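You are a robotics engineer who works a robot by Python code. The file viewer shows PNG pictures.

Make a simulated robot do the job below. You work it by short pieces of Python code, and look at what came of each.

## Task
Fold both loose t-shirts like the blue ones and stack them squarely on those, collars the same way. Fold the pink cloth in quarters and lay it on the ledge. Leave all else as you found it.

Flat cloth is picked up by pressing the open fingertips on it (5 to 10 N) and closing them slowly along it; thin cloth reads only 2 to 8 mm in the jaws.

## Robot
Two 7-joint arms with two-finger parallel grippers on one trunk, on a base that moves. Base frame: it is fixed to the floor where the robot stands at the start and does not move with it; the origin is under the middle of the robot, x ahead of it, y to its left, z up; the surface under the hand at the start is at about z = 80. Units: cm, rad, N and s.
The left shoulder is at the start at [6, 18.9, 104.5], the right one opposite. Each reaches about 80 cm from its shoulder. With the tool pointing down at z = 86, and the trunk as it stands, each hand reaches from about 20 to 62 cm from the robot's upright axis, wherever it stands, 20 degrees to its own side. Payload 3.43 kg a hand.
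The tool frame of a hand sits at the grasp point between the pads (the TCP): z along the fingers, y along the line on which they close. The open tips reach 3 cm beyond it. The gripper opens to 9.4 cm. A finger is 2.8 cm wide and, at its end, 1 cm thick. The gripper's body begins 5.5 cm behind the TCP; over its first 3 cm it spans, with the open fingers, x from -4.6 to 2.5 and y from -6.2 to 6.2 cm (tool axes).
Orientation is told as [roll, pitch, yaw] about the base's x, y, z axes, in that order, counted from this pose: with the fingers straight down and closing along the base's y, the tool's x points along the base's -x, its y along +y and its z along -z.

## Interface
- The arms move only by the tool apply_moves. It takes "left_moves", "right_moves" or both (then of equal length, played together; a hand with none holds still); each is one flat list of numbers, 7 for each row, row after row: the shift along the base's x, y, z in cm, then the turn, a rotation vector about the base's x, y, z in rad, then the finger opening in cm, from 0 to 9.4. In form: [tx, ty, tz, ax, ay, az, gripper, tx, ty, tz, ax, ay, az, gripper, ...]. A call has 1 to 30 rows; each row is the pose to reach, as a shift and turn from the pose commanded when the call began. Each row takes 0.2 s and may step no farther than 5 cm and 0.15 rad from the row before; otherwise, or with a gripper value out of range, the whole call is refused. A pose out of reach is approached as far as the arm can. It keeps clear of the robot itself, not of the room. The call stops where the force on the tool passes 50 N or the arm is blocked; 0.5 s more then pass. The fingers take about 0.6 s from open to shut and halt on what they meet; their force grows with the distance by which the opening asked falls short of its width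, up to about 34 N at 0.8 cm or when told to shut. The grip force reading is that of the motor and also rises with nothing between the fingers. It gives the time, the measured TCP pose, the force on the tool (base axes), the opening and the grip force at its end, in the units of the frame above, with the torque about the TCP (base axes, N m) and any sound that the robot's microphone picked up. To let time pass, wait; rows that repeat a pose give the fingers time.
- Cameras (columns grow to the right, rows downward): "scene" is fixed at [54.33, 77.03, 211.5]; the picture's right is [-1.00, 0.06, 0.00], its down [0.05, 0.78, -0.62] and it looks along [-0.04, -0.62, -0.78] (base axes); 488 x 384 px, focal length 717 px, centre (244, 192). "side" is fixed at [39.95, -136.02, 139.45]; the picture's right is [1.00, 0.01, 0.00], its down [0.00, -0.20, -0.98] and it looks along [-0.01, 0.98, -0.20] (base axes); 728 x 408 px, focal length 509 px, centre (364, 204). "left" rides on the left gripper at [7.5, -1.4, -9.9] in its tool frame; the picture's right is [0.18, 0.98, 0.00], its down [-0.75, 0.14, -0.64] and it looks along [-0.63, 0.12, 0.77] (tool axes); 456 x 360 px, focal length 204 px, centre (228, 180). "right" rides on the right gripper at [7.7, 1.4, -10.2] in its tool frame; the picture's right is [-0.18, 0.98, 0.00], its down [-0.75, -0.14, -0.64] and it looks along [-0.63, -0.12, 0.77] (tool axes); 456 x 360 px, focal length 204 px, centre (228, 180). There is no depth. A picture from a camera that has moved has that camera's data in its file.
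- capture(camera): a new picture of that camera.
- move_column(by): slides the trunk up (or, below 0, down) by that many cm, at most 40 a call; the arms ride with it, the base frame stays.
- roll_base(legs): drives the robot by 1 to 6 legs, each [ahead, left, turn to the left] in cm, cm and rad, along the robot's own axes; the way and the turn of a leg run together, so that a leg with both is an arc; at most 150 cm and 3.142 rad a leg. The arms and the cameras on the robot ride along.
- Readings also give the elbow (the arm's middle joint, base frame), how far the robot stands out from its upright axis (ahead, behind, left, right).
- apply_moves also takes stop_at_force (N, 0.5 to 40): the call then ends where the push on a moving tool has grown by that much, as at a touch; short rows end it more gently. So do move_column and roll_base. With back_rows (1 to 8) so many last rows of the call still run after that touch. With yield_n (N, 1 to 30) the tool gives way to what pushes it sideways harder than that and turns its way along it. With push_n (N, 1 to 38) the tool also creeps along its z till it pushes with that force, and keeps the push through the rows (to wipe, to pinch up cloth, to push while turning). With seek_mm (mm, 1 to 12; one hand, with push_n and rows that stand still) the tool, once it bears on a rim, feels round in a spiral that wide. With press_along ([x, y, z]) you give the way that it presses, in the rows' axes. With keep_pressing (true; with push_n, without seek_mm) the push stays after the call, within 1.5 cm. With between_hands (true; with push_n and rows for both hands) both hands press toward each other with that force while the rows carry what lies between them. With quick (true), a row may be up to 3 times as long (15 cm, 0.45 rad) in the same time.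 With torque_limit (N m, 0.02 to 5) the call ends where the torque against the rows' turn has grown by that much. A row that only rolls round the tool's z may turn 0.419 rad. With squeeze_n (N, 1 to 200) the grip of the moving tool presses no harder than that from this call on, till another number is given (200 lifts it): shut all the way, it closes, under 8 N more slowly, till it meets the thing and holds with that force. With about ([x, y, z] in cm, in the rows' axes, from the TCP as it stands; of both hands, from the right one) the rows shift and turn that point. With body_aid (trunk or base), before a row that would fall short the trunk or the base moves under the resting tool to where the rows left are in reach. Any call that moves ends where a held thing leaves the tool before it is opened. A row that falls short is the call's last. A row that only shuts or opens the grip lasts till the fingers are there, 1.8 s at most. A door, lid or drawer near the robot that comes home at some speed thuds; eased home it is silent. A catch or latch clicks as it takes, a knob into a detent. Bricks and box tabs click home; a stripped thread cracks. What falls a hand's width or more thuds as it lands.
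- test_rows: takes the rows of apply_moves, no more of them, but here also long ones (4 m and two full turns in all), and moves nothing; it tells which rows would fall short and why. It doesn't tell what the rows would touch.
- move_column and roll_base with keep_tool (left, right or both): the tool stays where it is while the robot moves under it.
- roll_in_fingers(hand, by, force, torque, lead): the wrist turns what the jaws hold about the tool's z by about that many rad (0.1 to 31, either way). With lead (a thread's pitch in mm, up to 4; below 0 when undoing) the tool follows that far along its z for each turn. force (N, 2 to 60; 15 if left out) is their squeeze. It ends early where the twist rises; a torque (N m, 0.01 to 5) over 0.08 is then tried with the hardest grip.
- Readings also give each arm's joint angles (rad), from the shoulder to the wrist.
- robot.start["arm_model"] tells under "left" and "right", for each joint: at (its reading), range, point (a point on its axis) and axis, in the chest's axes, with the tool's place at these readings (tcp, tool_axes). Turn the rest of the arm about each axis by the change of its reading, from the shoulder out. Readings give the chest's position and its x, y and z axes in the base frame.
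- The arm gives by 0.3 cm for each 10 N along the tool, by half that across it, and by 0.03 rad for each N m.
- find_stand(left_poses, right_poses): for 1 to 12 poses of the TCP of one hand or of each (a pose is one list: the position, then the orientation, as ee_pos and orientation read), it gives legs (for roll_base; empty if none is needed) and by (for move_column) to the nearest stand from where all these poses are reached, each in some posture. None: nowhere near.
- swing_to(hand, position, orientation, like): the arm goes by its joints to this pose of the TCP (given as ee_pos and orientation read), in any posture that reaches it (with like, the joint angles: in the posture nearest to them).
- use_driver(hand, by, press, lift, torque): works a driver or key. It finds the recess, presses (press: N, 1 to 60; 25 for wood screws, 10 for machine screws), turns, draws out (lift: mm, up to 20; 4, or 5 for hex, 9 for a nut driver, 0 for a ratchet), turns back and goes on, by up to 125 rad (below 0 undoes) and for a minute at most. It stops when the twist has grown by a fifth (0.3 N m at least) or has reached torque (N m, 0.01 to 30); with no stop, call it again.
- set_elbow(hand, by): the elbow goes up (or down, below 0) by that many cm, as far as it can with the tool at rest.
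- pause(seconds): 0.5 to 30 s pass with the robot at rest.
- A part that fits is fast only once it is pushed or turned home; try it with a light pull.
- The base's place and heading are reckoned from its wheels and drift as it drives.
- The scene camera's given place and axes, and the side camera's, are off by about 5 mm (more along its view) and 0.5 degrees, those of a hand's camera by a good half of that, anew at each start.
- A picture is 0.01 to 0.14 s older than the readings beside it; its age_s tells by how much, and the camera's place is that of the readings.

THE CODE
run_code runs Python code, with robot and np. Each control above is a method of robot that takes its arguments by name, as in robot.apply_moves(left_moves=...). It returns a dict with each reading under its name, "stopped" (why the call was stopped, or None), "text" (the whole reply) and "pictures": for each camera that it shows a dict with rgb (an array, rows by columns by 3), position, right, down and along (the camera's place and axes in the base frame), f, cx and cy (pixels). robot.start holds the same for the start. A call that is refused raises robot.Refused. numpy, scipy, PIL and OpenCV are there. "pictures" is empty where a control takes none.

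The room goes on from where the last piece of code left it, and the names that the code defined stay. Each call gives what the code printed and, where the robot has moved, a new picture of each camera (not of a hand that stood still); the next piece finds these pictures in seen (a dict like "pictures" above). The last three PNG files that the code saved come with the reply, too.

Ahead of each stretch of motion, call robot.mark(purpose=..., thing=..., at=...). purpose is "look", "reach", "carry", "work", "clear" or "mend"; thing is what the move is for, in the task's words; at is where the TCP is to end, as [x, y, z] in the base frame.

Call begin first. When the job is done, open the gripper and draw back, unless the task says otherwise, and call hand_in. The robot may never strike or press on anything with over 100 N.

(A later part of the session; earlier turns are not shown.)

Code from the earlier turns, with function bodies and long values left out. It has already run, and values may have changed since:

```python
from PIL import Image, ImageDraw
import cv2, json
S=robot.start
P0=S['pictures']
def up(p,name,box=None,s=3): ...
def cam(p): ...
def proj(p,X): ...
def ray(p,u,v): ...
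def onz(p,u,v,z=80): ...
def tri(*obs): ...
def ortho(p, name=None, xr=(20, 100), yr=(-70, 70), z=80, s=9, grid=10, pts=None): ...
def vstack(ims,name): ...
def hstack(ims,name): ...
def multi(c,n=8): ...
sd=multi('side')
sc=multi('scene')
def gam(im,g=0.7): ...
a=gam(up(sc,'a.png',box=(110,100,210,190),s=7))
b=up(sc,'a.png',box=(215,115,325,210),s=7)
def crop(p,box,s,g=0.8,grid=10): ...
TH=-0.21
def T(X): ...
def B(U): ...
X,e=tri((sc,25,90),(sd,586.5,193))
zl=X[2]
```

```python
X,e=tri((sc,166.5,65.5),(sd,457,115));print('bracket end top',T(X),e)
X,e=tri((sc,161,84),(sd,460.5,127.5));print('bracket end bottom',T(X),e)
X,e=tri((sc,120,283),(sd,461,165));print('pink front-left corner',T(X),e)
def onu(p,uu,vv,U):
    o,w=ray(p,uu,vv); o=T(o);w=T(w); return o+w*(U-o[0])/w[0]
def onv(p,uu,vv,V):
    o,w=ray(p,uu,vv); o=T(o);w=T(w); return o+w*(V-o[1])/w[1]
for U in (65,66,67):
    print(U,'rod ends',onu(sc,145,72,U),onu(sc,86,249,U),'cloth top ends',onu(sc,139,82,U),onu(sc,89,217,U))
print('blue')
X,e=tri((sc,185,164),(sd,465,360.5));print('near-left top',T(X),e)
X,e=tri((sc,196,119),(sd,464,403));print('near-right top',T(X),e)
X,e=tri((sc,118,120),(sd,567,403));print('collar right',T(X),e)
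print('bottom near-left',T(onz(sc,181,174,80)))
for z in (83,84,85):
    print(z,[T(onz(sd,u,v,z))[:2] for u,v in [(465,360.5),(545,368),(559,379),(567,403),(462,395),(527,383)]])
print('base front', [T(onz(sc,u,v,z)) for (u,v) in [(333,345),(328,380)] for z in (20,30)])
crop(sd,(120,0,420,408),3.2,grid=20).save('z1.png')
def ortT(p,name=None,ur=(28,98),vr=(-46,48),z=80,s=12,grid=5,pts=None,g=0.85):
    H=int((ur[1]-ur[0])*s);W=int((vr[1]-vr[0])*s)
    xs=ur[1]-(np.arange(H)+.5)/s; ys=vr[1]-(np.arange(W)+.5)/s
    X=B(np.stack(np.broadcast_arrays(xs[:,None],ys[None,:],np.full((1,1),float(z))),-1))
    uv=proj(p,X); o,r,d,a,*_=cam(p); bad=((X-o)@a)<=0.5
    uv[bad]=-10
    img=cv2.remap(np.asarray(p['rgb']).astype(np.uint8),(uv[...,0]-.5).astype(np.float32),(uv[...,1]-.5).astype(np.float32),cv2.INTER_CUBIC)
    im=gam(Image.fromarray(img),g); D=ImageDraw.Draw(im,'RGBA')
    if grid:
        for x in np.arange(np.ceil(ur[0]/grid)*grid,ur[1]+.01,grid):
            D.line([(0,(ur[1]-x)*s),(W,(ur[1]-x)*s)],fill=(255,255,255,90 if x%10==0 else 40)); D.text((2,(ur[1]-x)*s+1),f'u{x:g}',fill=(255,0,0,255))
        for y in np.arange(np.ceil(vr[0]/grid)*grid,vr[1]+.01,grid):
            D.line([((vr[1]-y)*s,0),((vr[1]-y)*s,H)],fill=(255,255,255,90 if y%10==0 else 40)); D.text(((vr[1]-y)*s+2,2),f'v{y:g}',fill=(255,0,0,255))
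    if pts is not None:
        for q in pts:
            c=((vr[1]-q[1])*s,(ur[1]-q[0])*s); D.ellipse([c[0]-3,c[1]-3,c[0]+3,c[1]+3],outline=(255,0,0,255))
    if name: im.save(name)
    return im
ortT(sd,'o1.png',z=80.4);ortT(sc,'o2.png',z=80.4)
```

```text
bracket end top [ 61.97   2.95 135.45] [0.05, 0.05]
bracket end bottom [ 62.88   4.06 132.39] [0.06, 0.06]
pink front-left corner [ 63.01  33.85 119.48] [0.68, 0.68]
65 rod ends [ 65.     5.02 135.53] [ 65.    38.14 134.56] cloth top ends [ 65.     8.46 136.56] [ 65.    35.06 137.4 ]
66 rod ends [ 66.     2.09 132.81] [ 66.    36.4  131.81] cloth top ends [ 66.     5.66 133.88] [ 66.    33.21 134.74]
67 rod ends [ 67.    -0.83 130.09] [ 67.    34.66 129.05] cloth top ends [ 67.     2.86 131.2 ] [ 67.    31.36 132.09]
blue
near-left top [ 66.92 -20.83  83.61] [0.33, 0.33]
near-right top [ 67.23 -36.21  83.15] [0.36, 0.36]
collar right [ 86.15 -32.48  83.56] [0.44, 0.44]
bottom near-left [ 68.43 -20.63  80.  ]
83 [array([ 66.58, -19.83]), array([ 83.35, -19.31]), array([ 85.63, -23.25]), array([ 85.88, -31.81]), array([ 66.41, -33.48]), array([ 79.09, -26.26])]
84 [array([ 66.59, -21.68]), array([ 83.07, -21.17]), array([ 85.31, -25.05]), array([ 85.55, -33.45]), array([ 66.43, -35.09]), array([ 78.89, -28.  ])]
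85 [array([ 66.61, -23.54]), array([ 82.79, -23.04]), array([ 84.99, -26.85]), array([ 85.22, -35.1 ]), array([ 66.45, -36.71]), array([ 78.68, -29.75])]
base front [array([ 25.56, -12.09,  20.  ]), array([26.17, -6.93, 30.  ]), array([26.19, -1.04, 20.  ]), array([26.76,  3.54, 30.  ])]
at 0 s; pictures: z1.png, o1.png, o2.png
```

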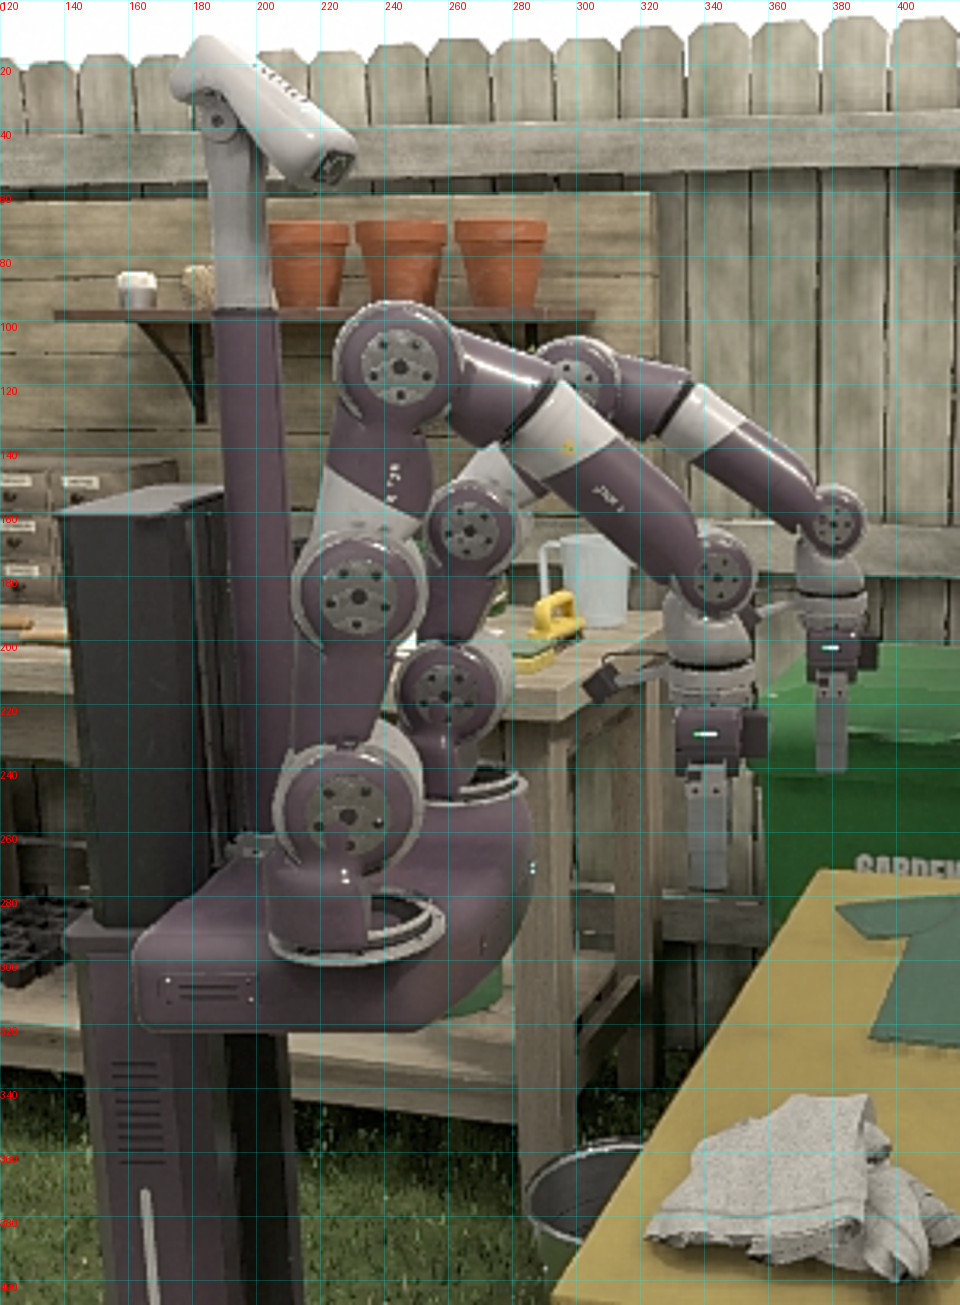

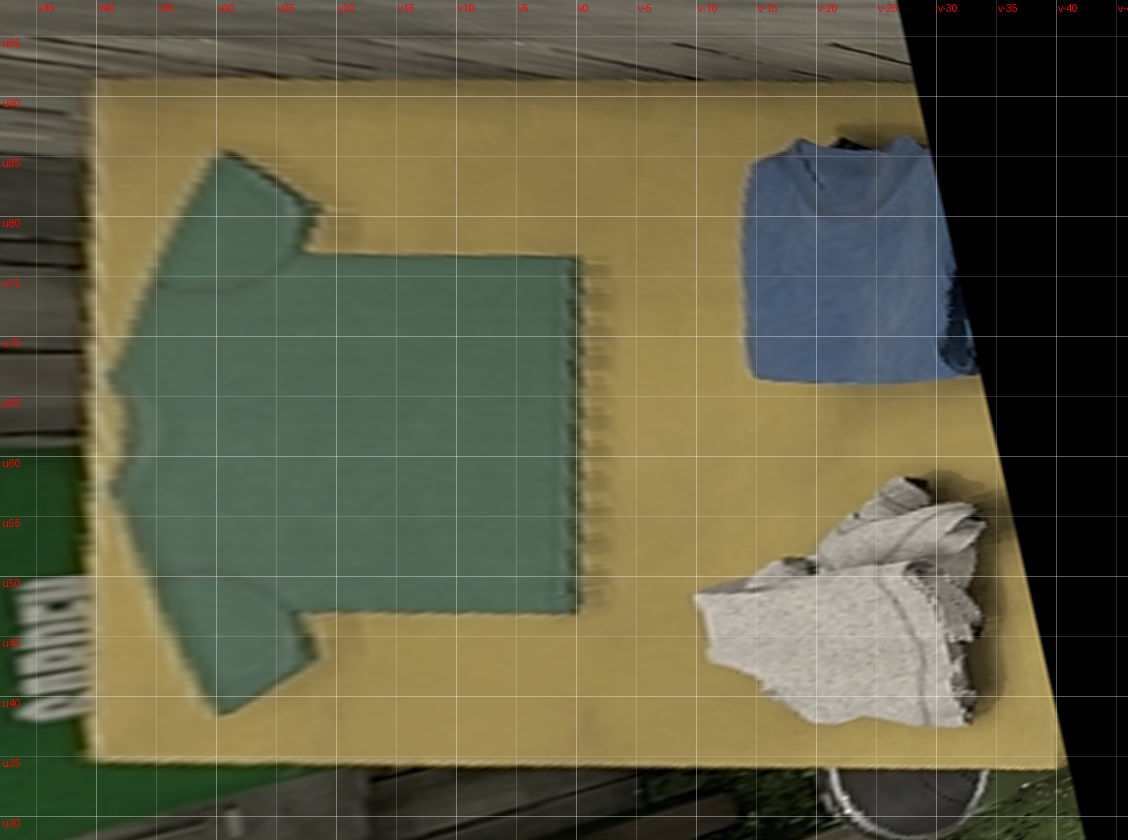

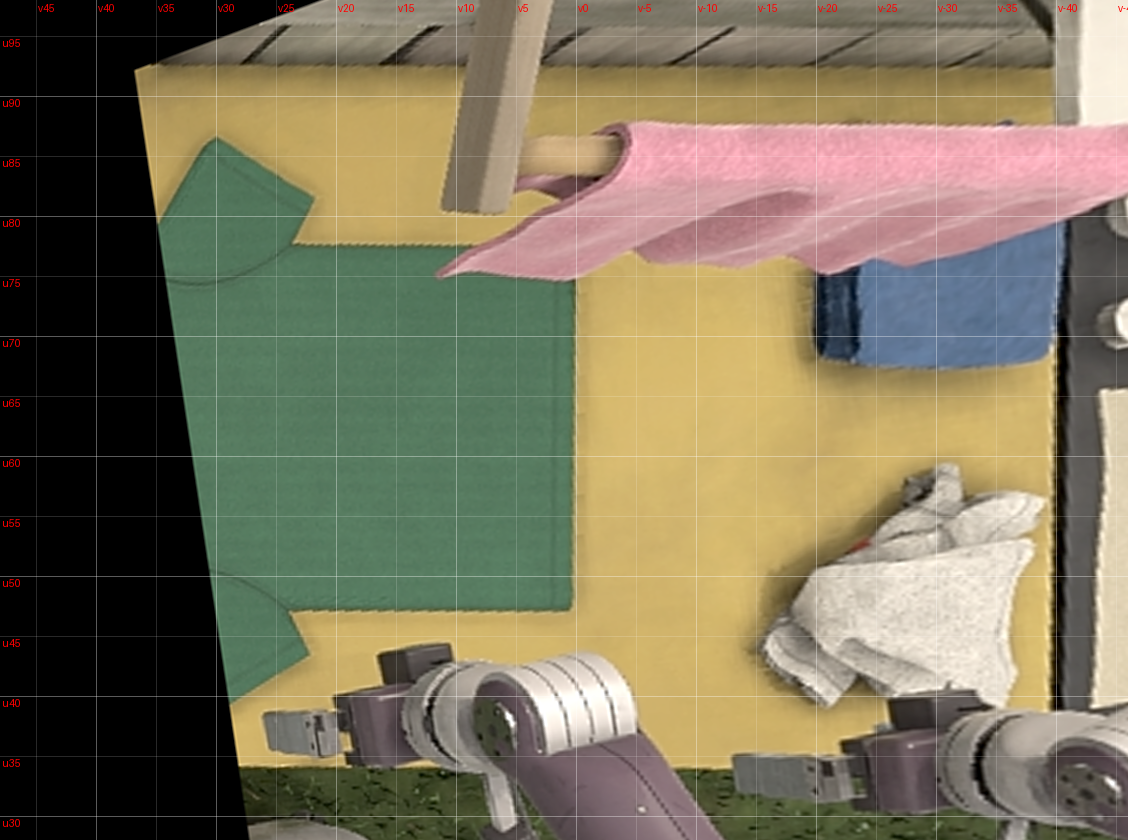

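```python
R0=multi('right',4);L0=multi('left',4)
hstack([crop(R0,(0,0,456,130),3,g=0.5,grid=20)],'z1.png')
crop(L0,(200,0,456,150),4,g=0.5,grid=20).save('z2.png')
for z in (0,10,20,40):
    print(z,[T(onz(R0,u,v,z))[:2] for u,v in [(160,38),(330,45)]],T(onz(L0,252,43,z))[:2])
print('bucket',T(onz(sd,310,375,25)),T(onz(L0,370,10,25)),T(onz(L0,370,28,25)))
print('bin',[T(onz(L0,u,v,z)) for u,v in [(375,58),(330,120)] for z in (0,40,90)])
print('chest',tri((sc,412,240),(sd,272,295)))
print(robot.find_stand(left_poses=[list(B([82,28,83]))+[0,0,TH],list(B([43,28,83]))+[0,0,TH]],right_poses=[list(B([75,3,83]))+[0,0,TH],list(B([49,3,83]))+[0,0,TH]]))
```

```text
0 [array([ 38.44, -35.94]), array([39.14, 40.59])] [36.91 40.35]
10 [array([ 37.4 , -33.18]), array([38.04, 36.39])] [36.33 39.01]
20 [array([ 36.36, -30.43]), array([36.93, 32.19])] [35.75 37.67]
40 [array([ 34.27, -24.92]), array([34.72, 23.78])] [34.58 34.99]
bucket [ 2.22 61.2  25.  ] [12.88 67.88 25.  ] [16.35 71.6  25.  ]
bin [array([19.74, 96.36,  0.  ]), array([23.65, 70.65, 40.  ]), array([28.54, 38.51, 90.  ]), array([52.24, 97.71,  0.  ]), array([44.34, 71.51, 40.  ]), array([34.47, 38.75, 90.  ])]
chest (array([13.72, -6.96, 87.47]), [0.04, 0.04])
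{'stopped': None, 'text': 'legs: [[37.5, 7.5, 0.0], [0.0, 0.0, -0.262]]\nby: 30.0', 'legs': [[37.5, 7.5, 0.0], [0.0, 0.0, -0.262]], 'by': 30.0, 'pictures': {}}
at 0 s; pictures: scene, side, z1.png, z2.png
```

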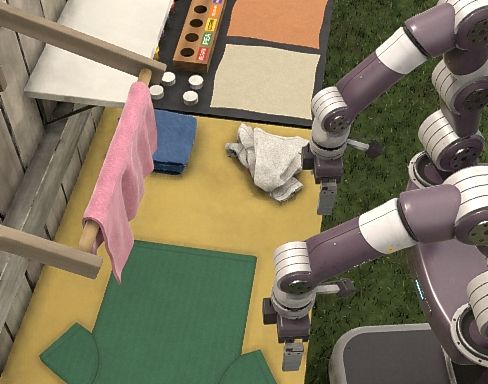

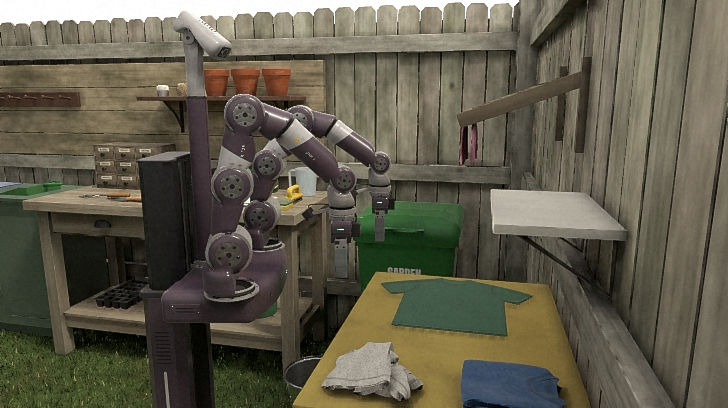

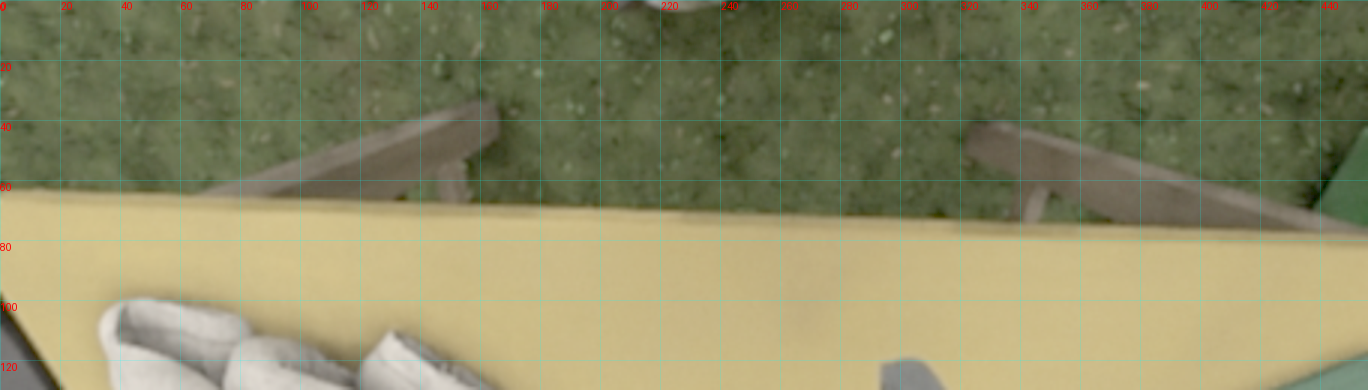

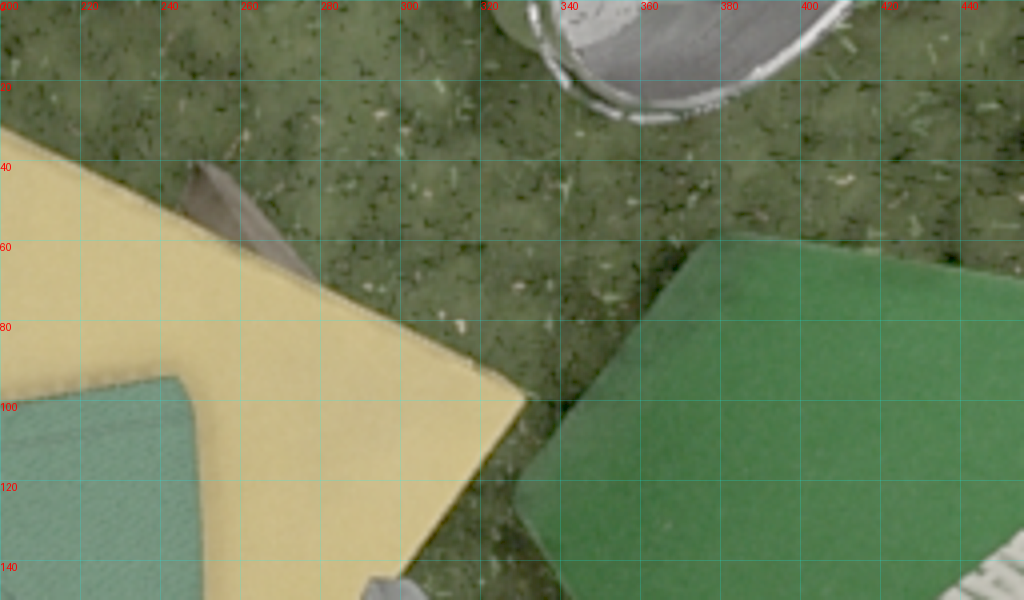

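```python
from scipy.spatial.transform import Rotation as Rot, Slerp
from scipy.interpolate import PchipInterpolator
last=dict(S)
def upd(r,show=True):
    global last
    last={**last,**{k:v for k,v in r.items() if k!='pictures'}}
    if show: st(r)
    return r
RT=Rot.from_euler('z',TH)
def st(r=None):
    r=r or last
    print('t',r.get('clock'),'stopped:',r.get('stopped'))
    for h in ('left','right'):
        if h+'_ee_pos' not in r: continue
        R=RT.inv()*Rot.from_euler('xyz',r[h+'_orientation'])
        print(' ',h[0],'T',T(r[h+'_ee_pos']),'dir',R.apply([0,0,-1]),'y',R.apply([0,1,0]),'F',T(r[h+'_force']),'gap',r[h+'_finger_gap'],r[h+'_grip_force'],'elb',T(r[h+'_elbow']))
def ori(yaw=0,fwd=0,side=0):
    # table frame; yaw about the tool first, then lean: fwd>0 points the fingers to +u, side>0 to +v (degrees)
    return Rot.from_rotvec(np.radians([side,-fwd,0]))*Rot.from_euler('z',np.radians(yaw))
def cur(h):
    return T(last[h+'_ee_pos']), RT.inv()*Rot.from_euler('xyz',last[h+'_orientation'])
G={'left':9.4,'right':9.4}
def tcp(tip,R): return np.asarray(tip,float)-3.0*R.apply([0,0,-1])
def tipof(h):
    p,R=cur(h); return p+3.0*R.apply([0,0,-1])
def plan(L=None,R=None,step=3.5,astep=0.12,nmin=2,ease=True):
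    # L,R: lists of (tcp in table frame, Rot or None, grip or None), the same count for both hands
    W={h:w for h,w in (('left',L),('right',R)) if w is not None}
    K=len(next(iter(W.values()))); tr={}
    for h,w in W.items():
        p0,R0=cur(h); ps=[p0];Rs=[R0];gs=[G[h]]
        for p,Rr,g in w:
            ps.append(np.array(p,float) if p is not None else ps[-1]);Rs.append(Rr if Rr is not None else Rs[-1]);gs.append(gs[-1] if g is None else g)
        tr[h]=(np.array(ps),Rs,np.array(gs,float))
    seg=np.array([max(max(np.linalg.norm(t[0][i+1]-t[0][i])/step,(t[1][i+1]*t[1][i].inv()).magnitude()/astep,0.3) for t in tr.values()) for i in range(K)])
    s=np.r_[0,np.cumsum(seg)]; ss=np.linspace(0,s[-1],400); dense={}
    for h,(ps,Rs,gs) in tr.items():
        dense[h]=(PchipInterpolator(s,ps),Slerp(s,Rot.concatenate(Rs)),gs)
    c=np.zeros(399)
    for h,(fp,fr,gs) in dense.items():
        rr=fr(ss); c=np.maximum(c,np.maximum(np.linalg.norm(np.diff(fp(ss),axis=0),axis=1)/step,(rr[1:]*rr[:-1].inv()).magnitude()/astep))
    c=np.r_[0,np.cumsum(c+1e-6)]
    n=max(nmin,int(np.ceil(c[-1]+(1 if ease else 0))))
    w=np.ones(n)
    if ease and n>2: w[0]=w[-1]=0.5
    q=np.minimum(np.interp(np.cumsum(w)/w.sum()*c[-1],c,ss),s[-1])
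    return {h:[(fp(t),fr(t),float(np.interp(t,s,gs))) for t in q] for h,(fp,fr,gs) in dense.items()}
def rows(h,seq,base=None):
    p0,R0=base or cur(h); out=[]
    for p,R,g in seq:
        out+=list(B(p-p0))+list(B((R*R0.inv()).as_rotvec()))+[float(np.clip(g,0,9.4))]
    return [float(x) for x in out]
def run(pl,show=True,**kw):
    n=len(next(iter(pl.values()))); base={h:cur(h) for h in pl}; k=int(np.ceil(n/30)); m=int(np.ceil(n/k))
    for i in range(0,n,m):
        r=robot.apply_moves(**{h+'_moves':rows(h,s[i:i+m],base[h]) for h,s in pl.items()},**kw)
        upd(r,False)
        for h,s in pl.items():
            e=s[min(i+m,n)-1]; G[h]=e[2]; base[h]=(e[0],e[1])
        if r['stopped']: break
    if show:
        st(r)
        for h,s in pl.items():
            p,R=cur(h); d=np.linalg.norm(p-s[-1][0]); a=(R*s[-1][1].inv()).magnitude()
            if d>0.5 or a>0.04: print('  OFF',h,p-s[-1][0],round(a,3))
    return r
def test(pl):
    n=len(next(iter(pl.values()))); idx=np.unique(np.linspace(0,n-1,min(n,30)).round().astype(int))
    r=robot.test_rows(**{h+'_moves':rows(h,[s[i] for i in idx]) for h,s in pl.items()}); print(n,'rows:',r['text']); return r
def mark(purpose,thing,at): robot.mark(purpose=purpose,thing=thing,at=[round(float(x),1) for x in B(at)])
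# robot-frame start poses that end over the grips once the base has rolled up
def rel(x,y,z): return T([x,y,z])
RI=RT.inv()
pl=plan(L=[(rel(27.8,21.7,94),RI*ori(-60),3.6)],R=[(rel(35,-4.5,94),RI*ori(90),3.6)])
test(pl)
```

```text
15 rows: every row is in reach
at 0 s; pictures: scene, side
```

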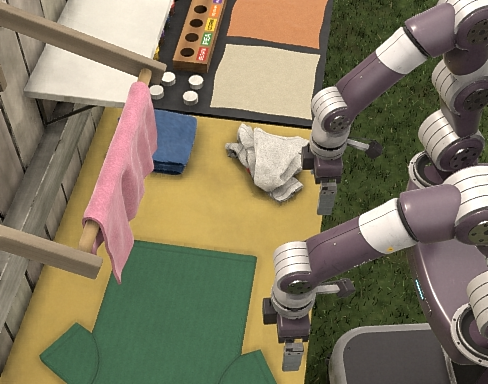

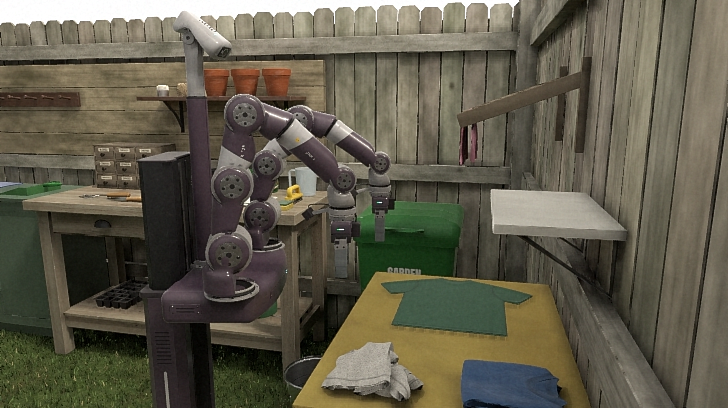

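```python
mark('reach','green t-shirt, near sleeve and hem corner',[41.8,28.7,94])
run(pl)
tg=B([14,7,0])[:2]-np.array(last['robot x, y, heading'][:2])
a=Rot.from_euler('z',-TH/2).apply([*tg,0])
r=upd(robot.roll_base(legs=[[float(a[0]),float(a[1]),TH]])); print(r['text'])
```

```text
t 4.5 stopped: None
  l T [22.57 26.98 94.11] dir [ 0. -0. -1.] y [0.75 0.67 0.  ] F [-0.15 -0.24 -0.4 ] gap 3.51 0.1 elb [  5.39  20.88 135.01]
  r T [35.07  2.87 94.11] dir [-0. -0. -1.] y [-0.98 -0.21  0.  ] F [ 0.1   0.02 -0.3 ] gap 3.51 0.1 elb [ 19.94  -9.13 134.  ]
t 6.6 stopped: None
  l T [41.87 28.81 94.12] dir [ 0. -0. -1.] y [0.86 0.5  0.  ] F [-0.47 -0.2  -0.3 ] gap 3.51 0.1 elb [ 23.81  26.45 135.  ]
  r T [49.2   2.68 94.1 ] dir [-0. -0. -1.] y [-1.   -0.01  0.  ] F [0.1  0.02 0.  ] gap 3.51 0.1 elb [ 31.97  -5.97 133.91]
clock: 6.6
left_ee_pos: [46.96, 19.45, 94.12]
left_orientation: [0.002, -0.003, -1.255]
left_force: [-0.5, -0.1, -0.3]
left_torque: [0.02, -0.07, 0.0]
left_finger_gap: 3.51
left_grip_force: 0.1
left_joint angles: [0.129, -0.208, 0.431, 2.32, 0.005, 0.595, -1.182]
left_elbow: [28.8, 20.91, 135.0]
right_ee_pos: [48.68, -7.64, 94.1]
right_orientation: [0.003, 0.0, 1.367]
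right_force: [0.1, 0.0, 0.0]
right_torque: [0.0, 0.02, 0.0]
right_finger_gap: 3.51
right_grip_force: 0.1
right_joint angles: [-0.461, 0.304, 0.012, 2.168, 0.003, 0.66, -1.114]
right_elbow: [30.02, -12.5, 133.91]
trunk travel left (down, up): [-62.0, 37.0]
robot x, y, heading: [15.55, 3.9, -0.209]
stands out: [40.0, 25.0, 30.0, 28.0]
chest position: [15.5, 3.93, 104.74]
chest axes: [[0.979, -0.2039, -0.0003], [0.2039, 0.979, -0.0003], [0.0004, 0.0003, 1.0]]
at 7 s; pictures: scene, right, left, side
```

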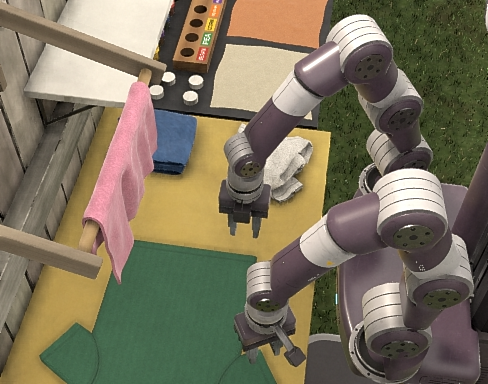

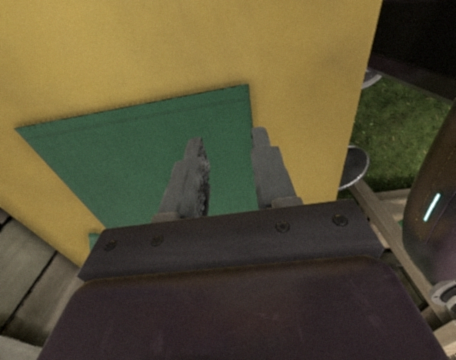

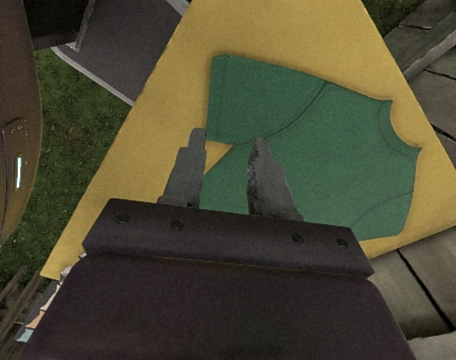

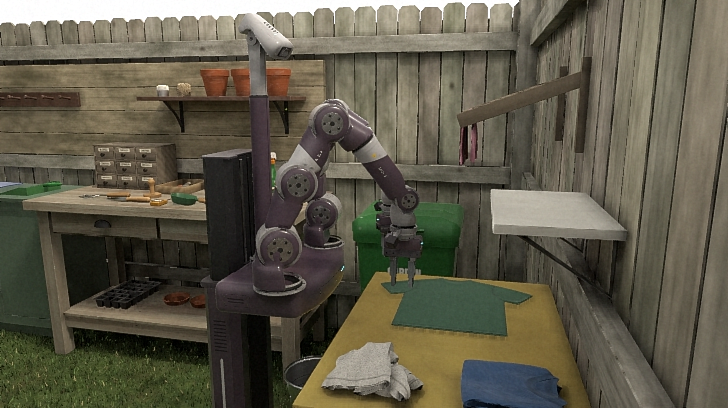

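```python
kw=dict(ur=(33,82),vr=(-6,44),z=80.4,s=14)
hstack([ortT(seen['left'],pts=[cur('left')[0]],**kw),ortT(seen['right'],pts=[cur('right')[0]],**kw)],'o1.png')
def drawtips(p,box,s,hands=('left','right'),g=0.8):
    im=crop(p,box,s,g=g,grid=0); D=ImageDraw.Draw(im)
    for h in hands:
        pp,R=cur(h); gap=last[h+'_finger_gap']
        for sg in (-1,1):
            for x in (-0.7,0.7):
                uv=proj(p,B(pp+R.apply([x,sg*gap/2,-3]))); c=((uv[0]-box[0])*s,(uv[1]-box[1])*s)
                D.ellipse([c[0]-2,c[1]-2,c[0]+2,c[1]+2],fill=(255,0,0))
    return im
vstack([drawtips(seen['left'],(150,100,310,200),5,('left',)),drawtips(seen['right'],(150,100,310,200),5,('right',))],'z1.png')
hstack([drawtips(seen['scene'],(200,180,320,384),5),drawtips(seen['side'],(370,220,450,310),10)],'z2.png')
```

```text
at 7 s; pictures: o1.png, z1.png, z2.png
```

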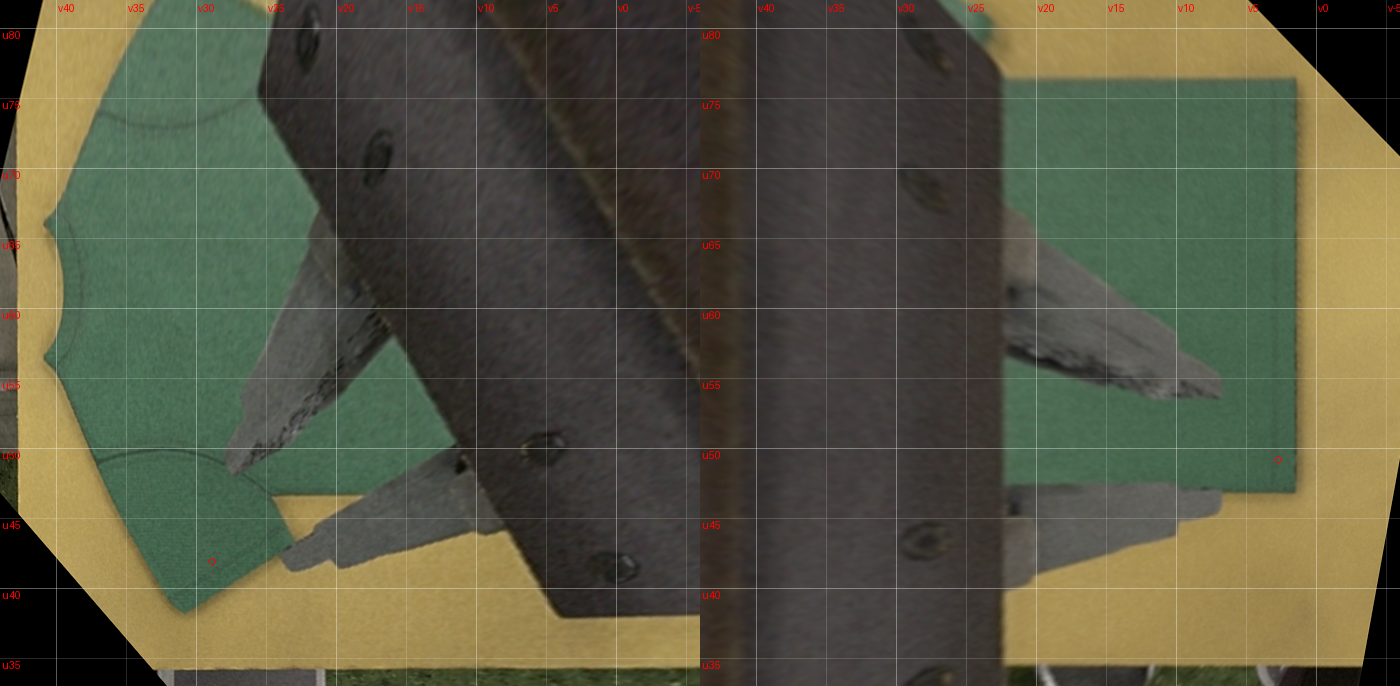

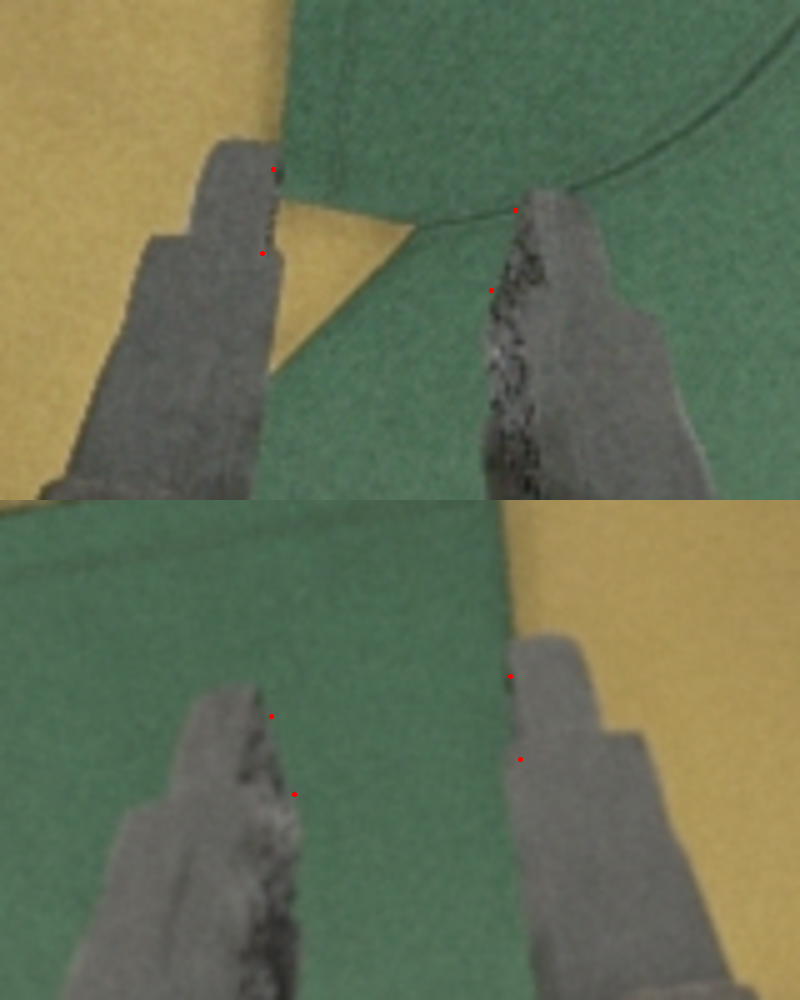

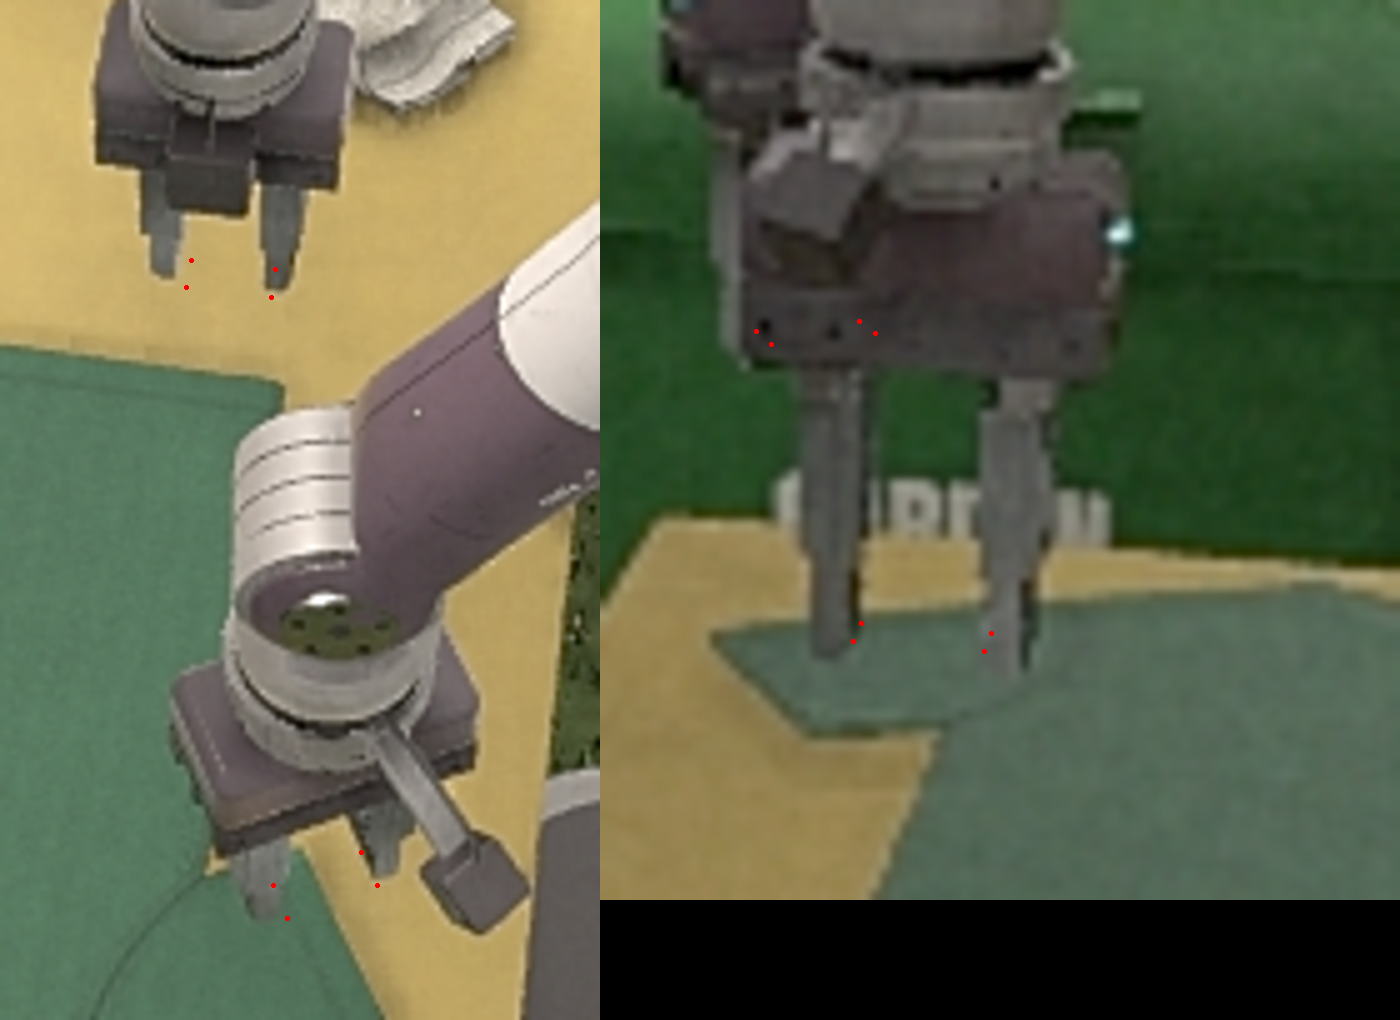

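```python
def pinch(hands,N=7,shift=None,n=7,lead=2,**kw):
    mv={}
    for h in hands:
        g0=G[h]; sh=np.zeros(3) if not shift or h not in shift else B(shift[h]); o=[]
        for i in range(lead): o+=[0,0,0,0,0,0,g0]
        for i in range(1,n+1): o+=[*(sh*i/n),0,0,0,g0*(1-i/n)]
        o+=[*sh,0,0,0,0]
        mv[h+'_moves']=[float(x) for x in o]; G[h]=0
    return upd(robot.apply_moves(**mv,push_n=N,**kw))
mark('reach','green t-shirt, near sleeve and hem corner',[41.2,30.2,83.4])
run(plan(L=[((41.2,30.2,86),ori(-60),None),((41.2,30.2,83.9),None,None)],R=[((49.05,3.1,86),ori(90),None),((49.05,3.1,83.9),None,None)],step=3))
mark('work','green t-shirt, pinch the near side',[41.2,30.2,83.2])
r=pinch(('left','right')); print(r['text'])
```

```text
t 8.1 stopped: None
  l T [41.22 30.19 83.85] dir [ 0. -0. -1.] y [0.86 0.5  0.  ] F [-0.17 -0.14  0.  ] gap 3.51 0.0 elb [ 33.85  28.8  130.7 ]
  r T [49.06  3.09 83.86] dir [ 0.  0. -1.] y [-1.  0.  0.] F [0.1  0.02 0.  ] gap 3.51 0.2 elb [ 38.35  -2.47 128.91]
t 15.6 stopped: None
  l T [41.22 30.23 83.29] dir [-0. -0. -1.] y [ 0.87  0.5  -0.  ] F [-1.09  0.79  8.  ] gap 0.59 3.3 elb [ 34.62  28.83 130.3 ]
  r T [49.11  3.13 83.23] dir [ 0. -0. -1.] y [-1. -0. -0.] F [-0.08  0.39  7.1 ] gap 0.55 4.7 elb [ 38.83  -2.24 128.4 ]
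clock: 15.6
left_ee_pos: [46.62, 20.97, 83.29]
left_orientation: [-0.004, 0.0, -1.257]
left_force: [-0.9, 1.0, 8.0]
left_mean force: [-0.18, -0.41, 6.34]
left_torque: [0.02, 0.03, -0.01]
left_finger_gap: 0.59
left_grip_force: 3.3
left_joint angles: [0.194, 0.11, 0.599, 2.311, 0.003, 0.126, -1.248]
left_elbow: [39.87, 20.98, 130.3]
right_ee_pos: [48.68, -7.18, 83.23]
right_orientation: [0.0, 0.002, 1.362]
right_force: [0.0, 0.4, 7.1]
right_mean force: [-0.09, 0.24, 6.26]
right_torque: [-0.02, -0.04, -0.01]
right_finger_gap: 0.55
right_grip_force: 4.7
right_joint angles: [-0.475, 0.527, 0.162, 2.14, -0.002, 0.312, -1.089]
right_elbow: [37.51, -10.29, 128.4]
left joints allow a turn about the tool's z of: [4.538, -6.283]
right joints allow a turn about the tool's z of: [4.014, -1.92]
trunk travel left (down, up): [-62.0, 37.0]
robot x, y, heading: [15.55, 3.9, -0.209]
stands out: [40.0, 25.0, 32.0, 28.0]
chest position: [15.48, 3.95, 104.64]
chest axes: [[0.979, -0.2039, -0.0001], [0.2039, 0.979, -0.0006], [0.0002, 0.0006, 1.0]]
at 16 s; pictures: scene, right, left, side
```

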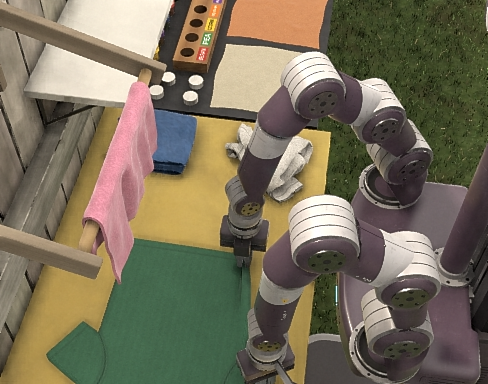

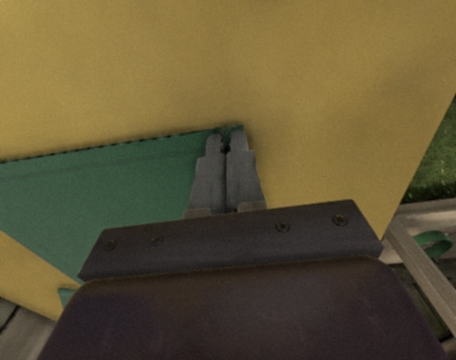

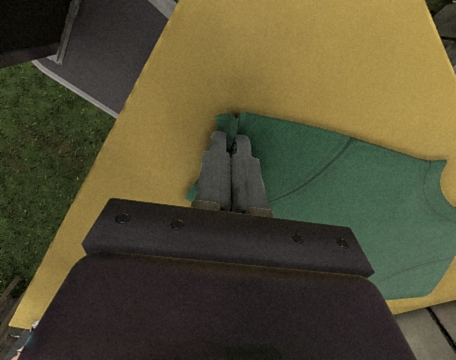

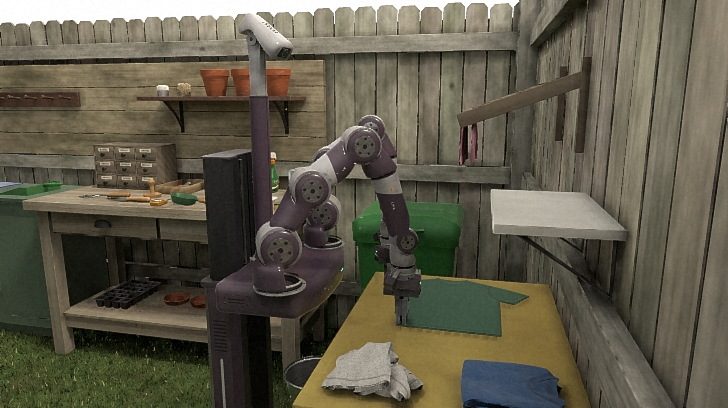

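```python
vstack([crop(seen['left'],(150,90,310,200),5,grid=0),crop(seen['right'],(150,90,310,200),5,grid=0)],'z1.png')
kw=dict(ur=(33,92),vr=(-6,44),z=80.4,s=13)
hstack([ortT(seen['scene'],**kw),ortT(seen['side'],**kw)],'o1.png')
hstack([ortT(seen['left'],**kw),ortT(seen['right'],**kw)],'o2.png')
```

```text
at 16 s; pictures: z1.png, o1.png, o2.png
```

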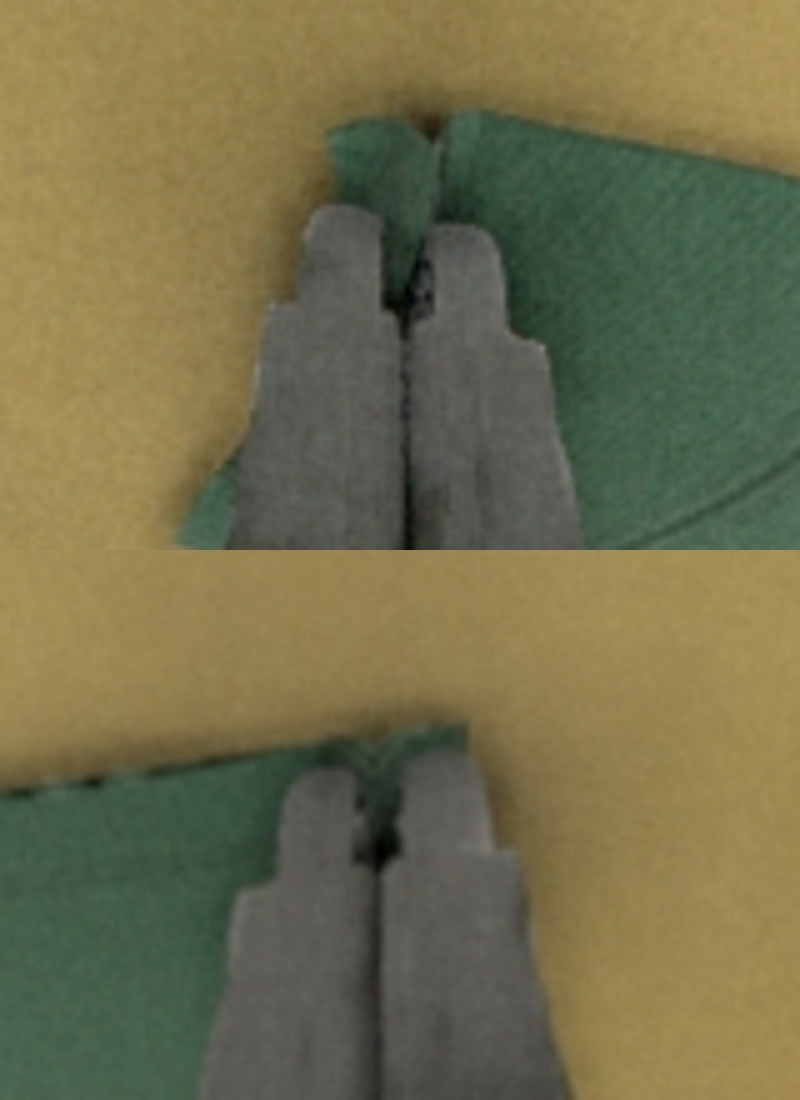

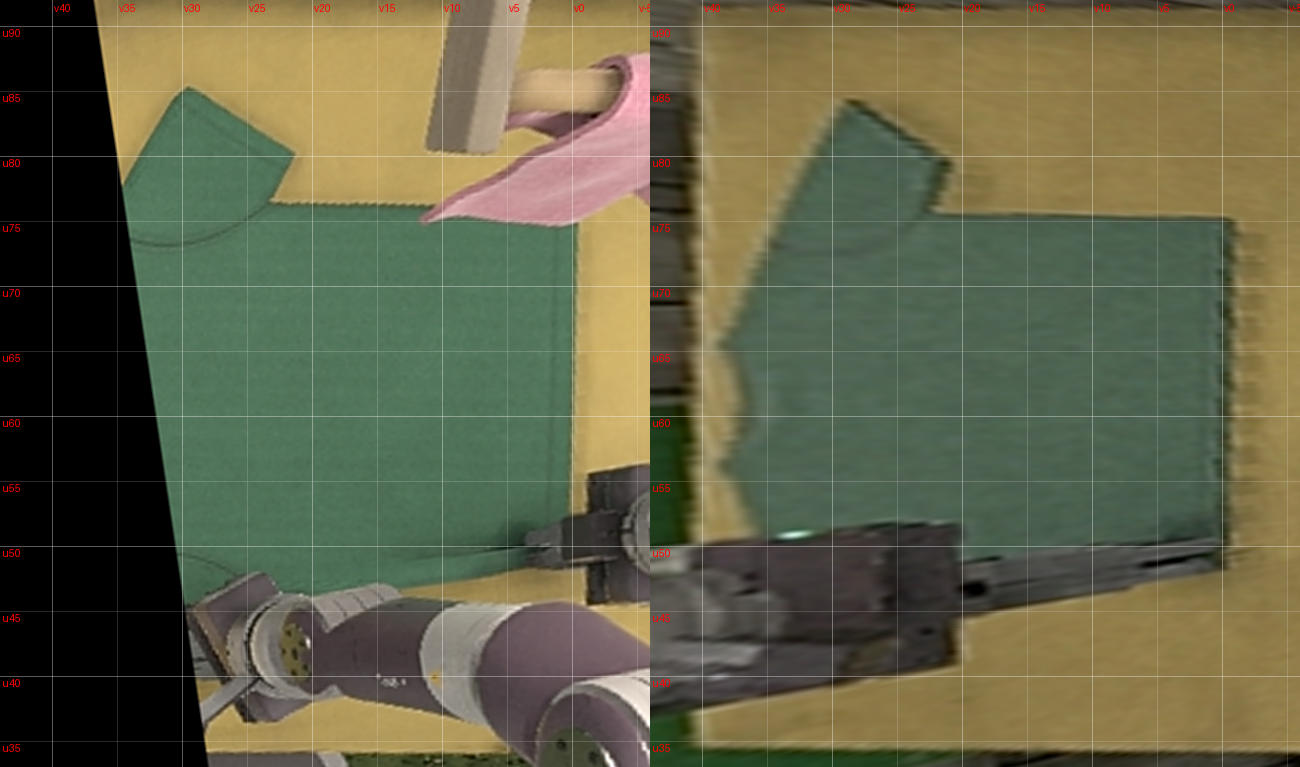

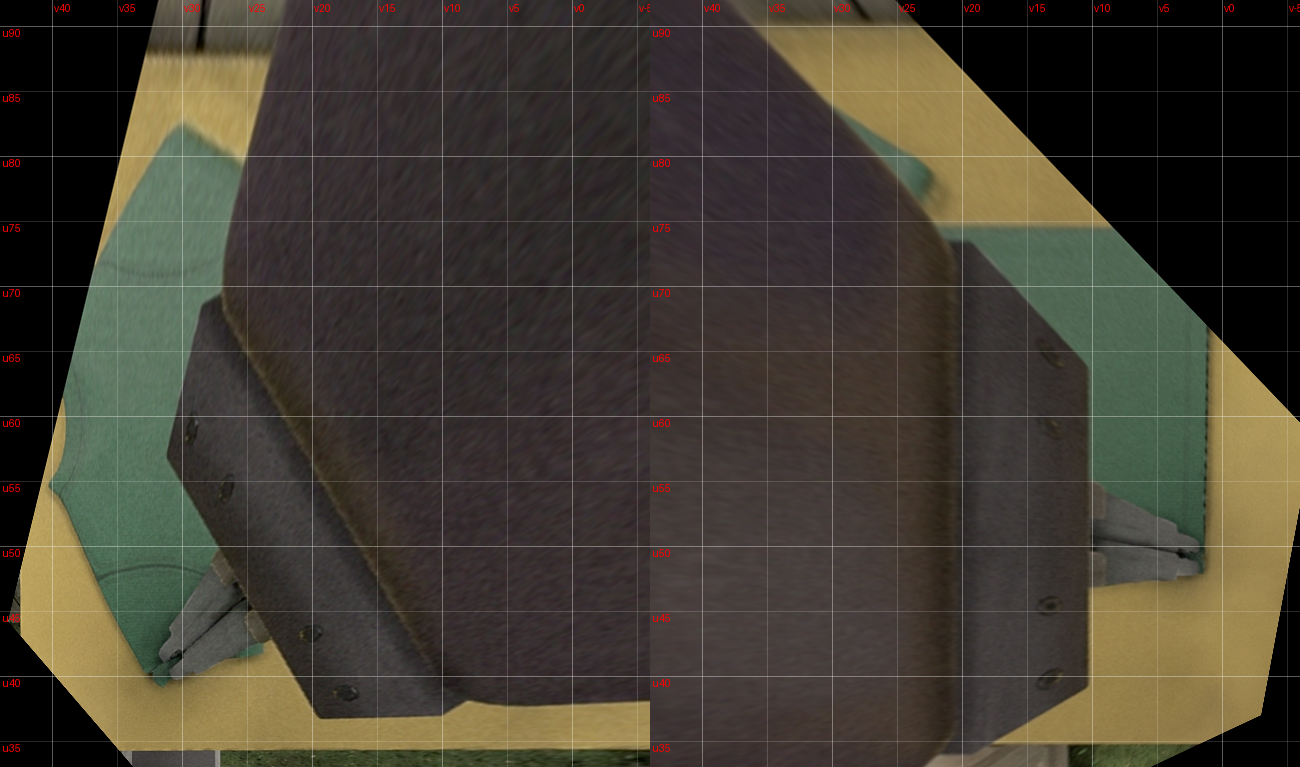

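```python
def W(u,v,h,yaw,fwd=0,side=0,g=None):
    R=ori(yaw,fwd,side); return (tcp([u,v,80.1+h],R),R,g)
L=[W(42.6,30.2,3.5,-66),W(46.3,30.2,7.8,-76,-2),W(52.5,30.2,10.3,-90,-4),W(60,30.2,8,-106,-7),W(64,30.2,3.8,-117,-9),W(63.8,30.2,1.5,-120,-10)]
R=[W(50,3.1,1.5,90),W(51.5,3.1,3.1,90,-3),W(53.7,3.1,4.4,90,-6),W(56.2,3.1,4.1,90,-10),W(57,3.1,2.6,90,-13),W(56.2,3.1,1.5,90,-14)]
pl=plan(L=L,R=R,step=2.0,astep=0.09)
t=test(pl)
if 'every row is in reach' in t['text']:
    mark('work','green t-shirt, fold the near side in',L[-1][0]); run(pl)
```

```text
18 rows: every row is in reach
t 19.7 stopped: None
  l T [64.28 30.18 84.36] dir [-0.17 -0.   -0.99] y [ 0.85 -0.5  -0.15] F [-0.08 -0.12  1.5 ] gap 0.39 33.9 elb [ 46.41  28.29 121.8 ]
  r T [56.91  3.07 84.3 ] dir [-0.24  0.   -0.97] y [-0.97  0.    0.24] F [0.  0.  0.5] gap 0.51 4.6 elb [ 44.13  -3.27 124.2 ]
at 20 s; pictures: scene, right, left, side
```

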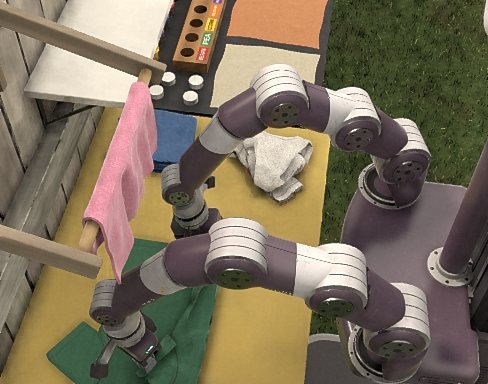

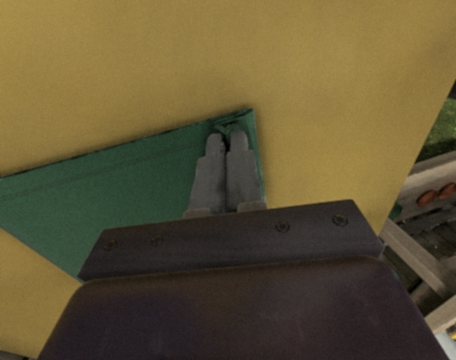

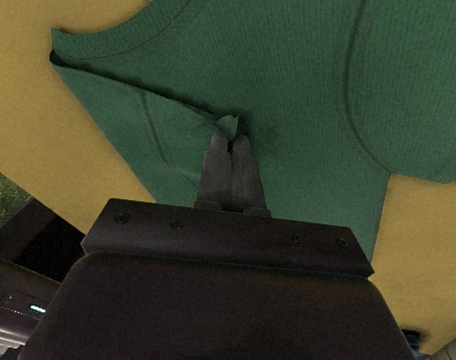

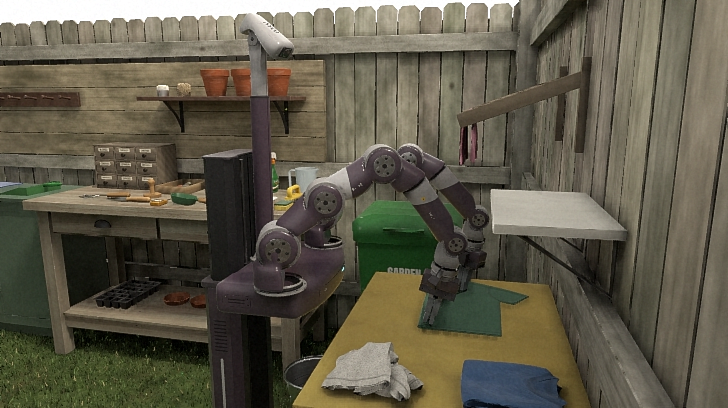

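```python
vstack([crop(seen['left'],(30,10,330,210),3.4,grid=0,g=0.6),crop(seen['right'],(150,90,310,200),5,grid=0,g=0.6)],'z1.png')
kw=dict(ur=(42,90),vr=(-6,44),z=80.8,s=13)
hstack([ortT(seen['scene'],**kw),ortT(seen['side'],**kw)],'o1.png')
hstack([ortT(seen['left'],**kw),ortT(seen['right'],**kw)],'o2.png')
```

```text
at 20 s; pictures: z1.png, o1.png, o2.png
```

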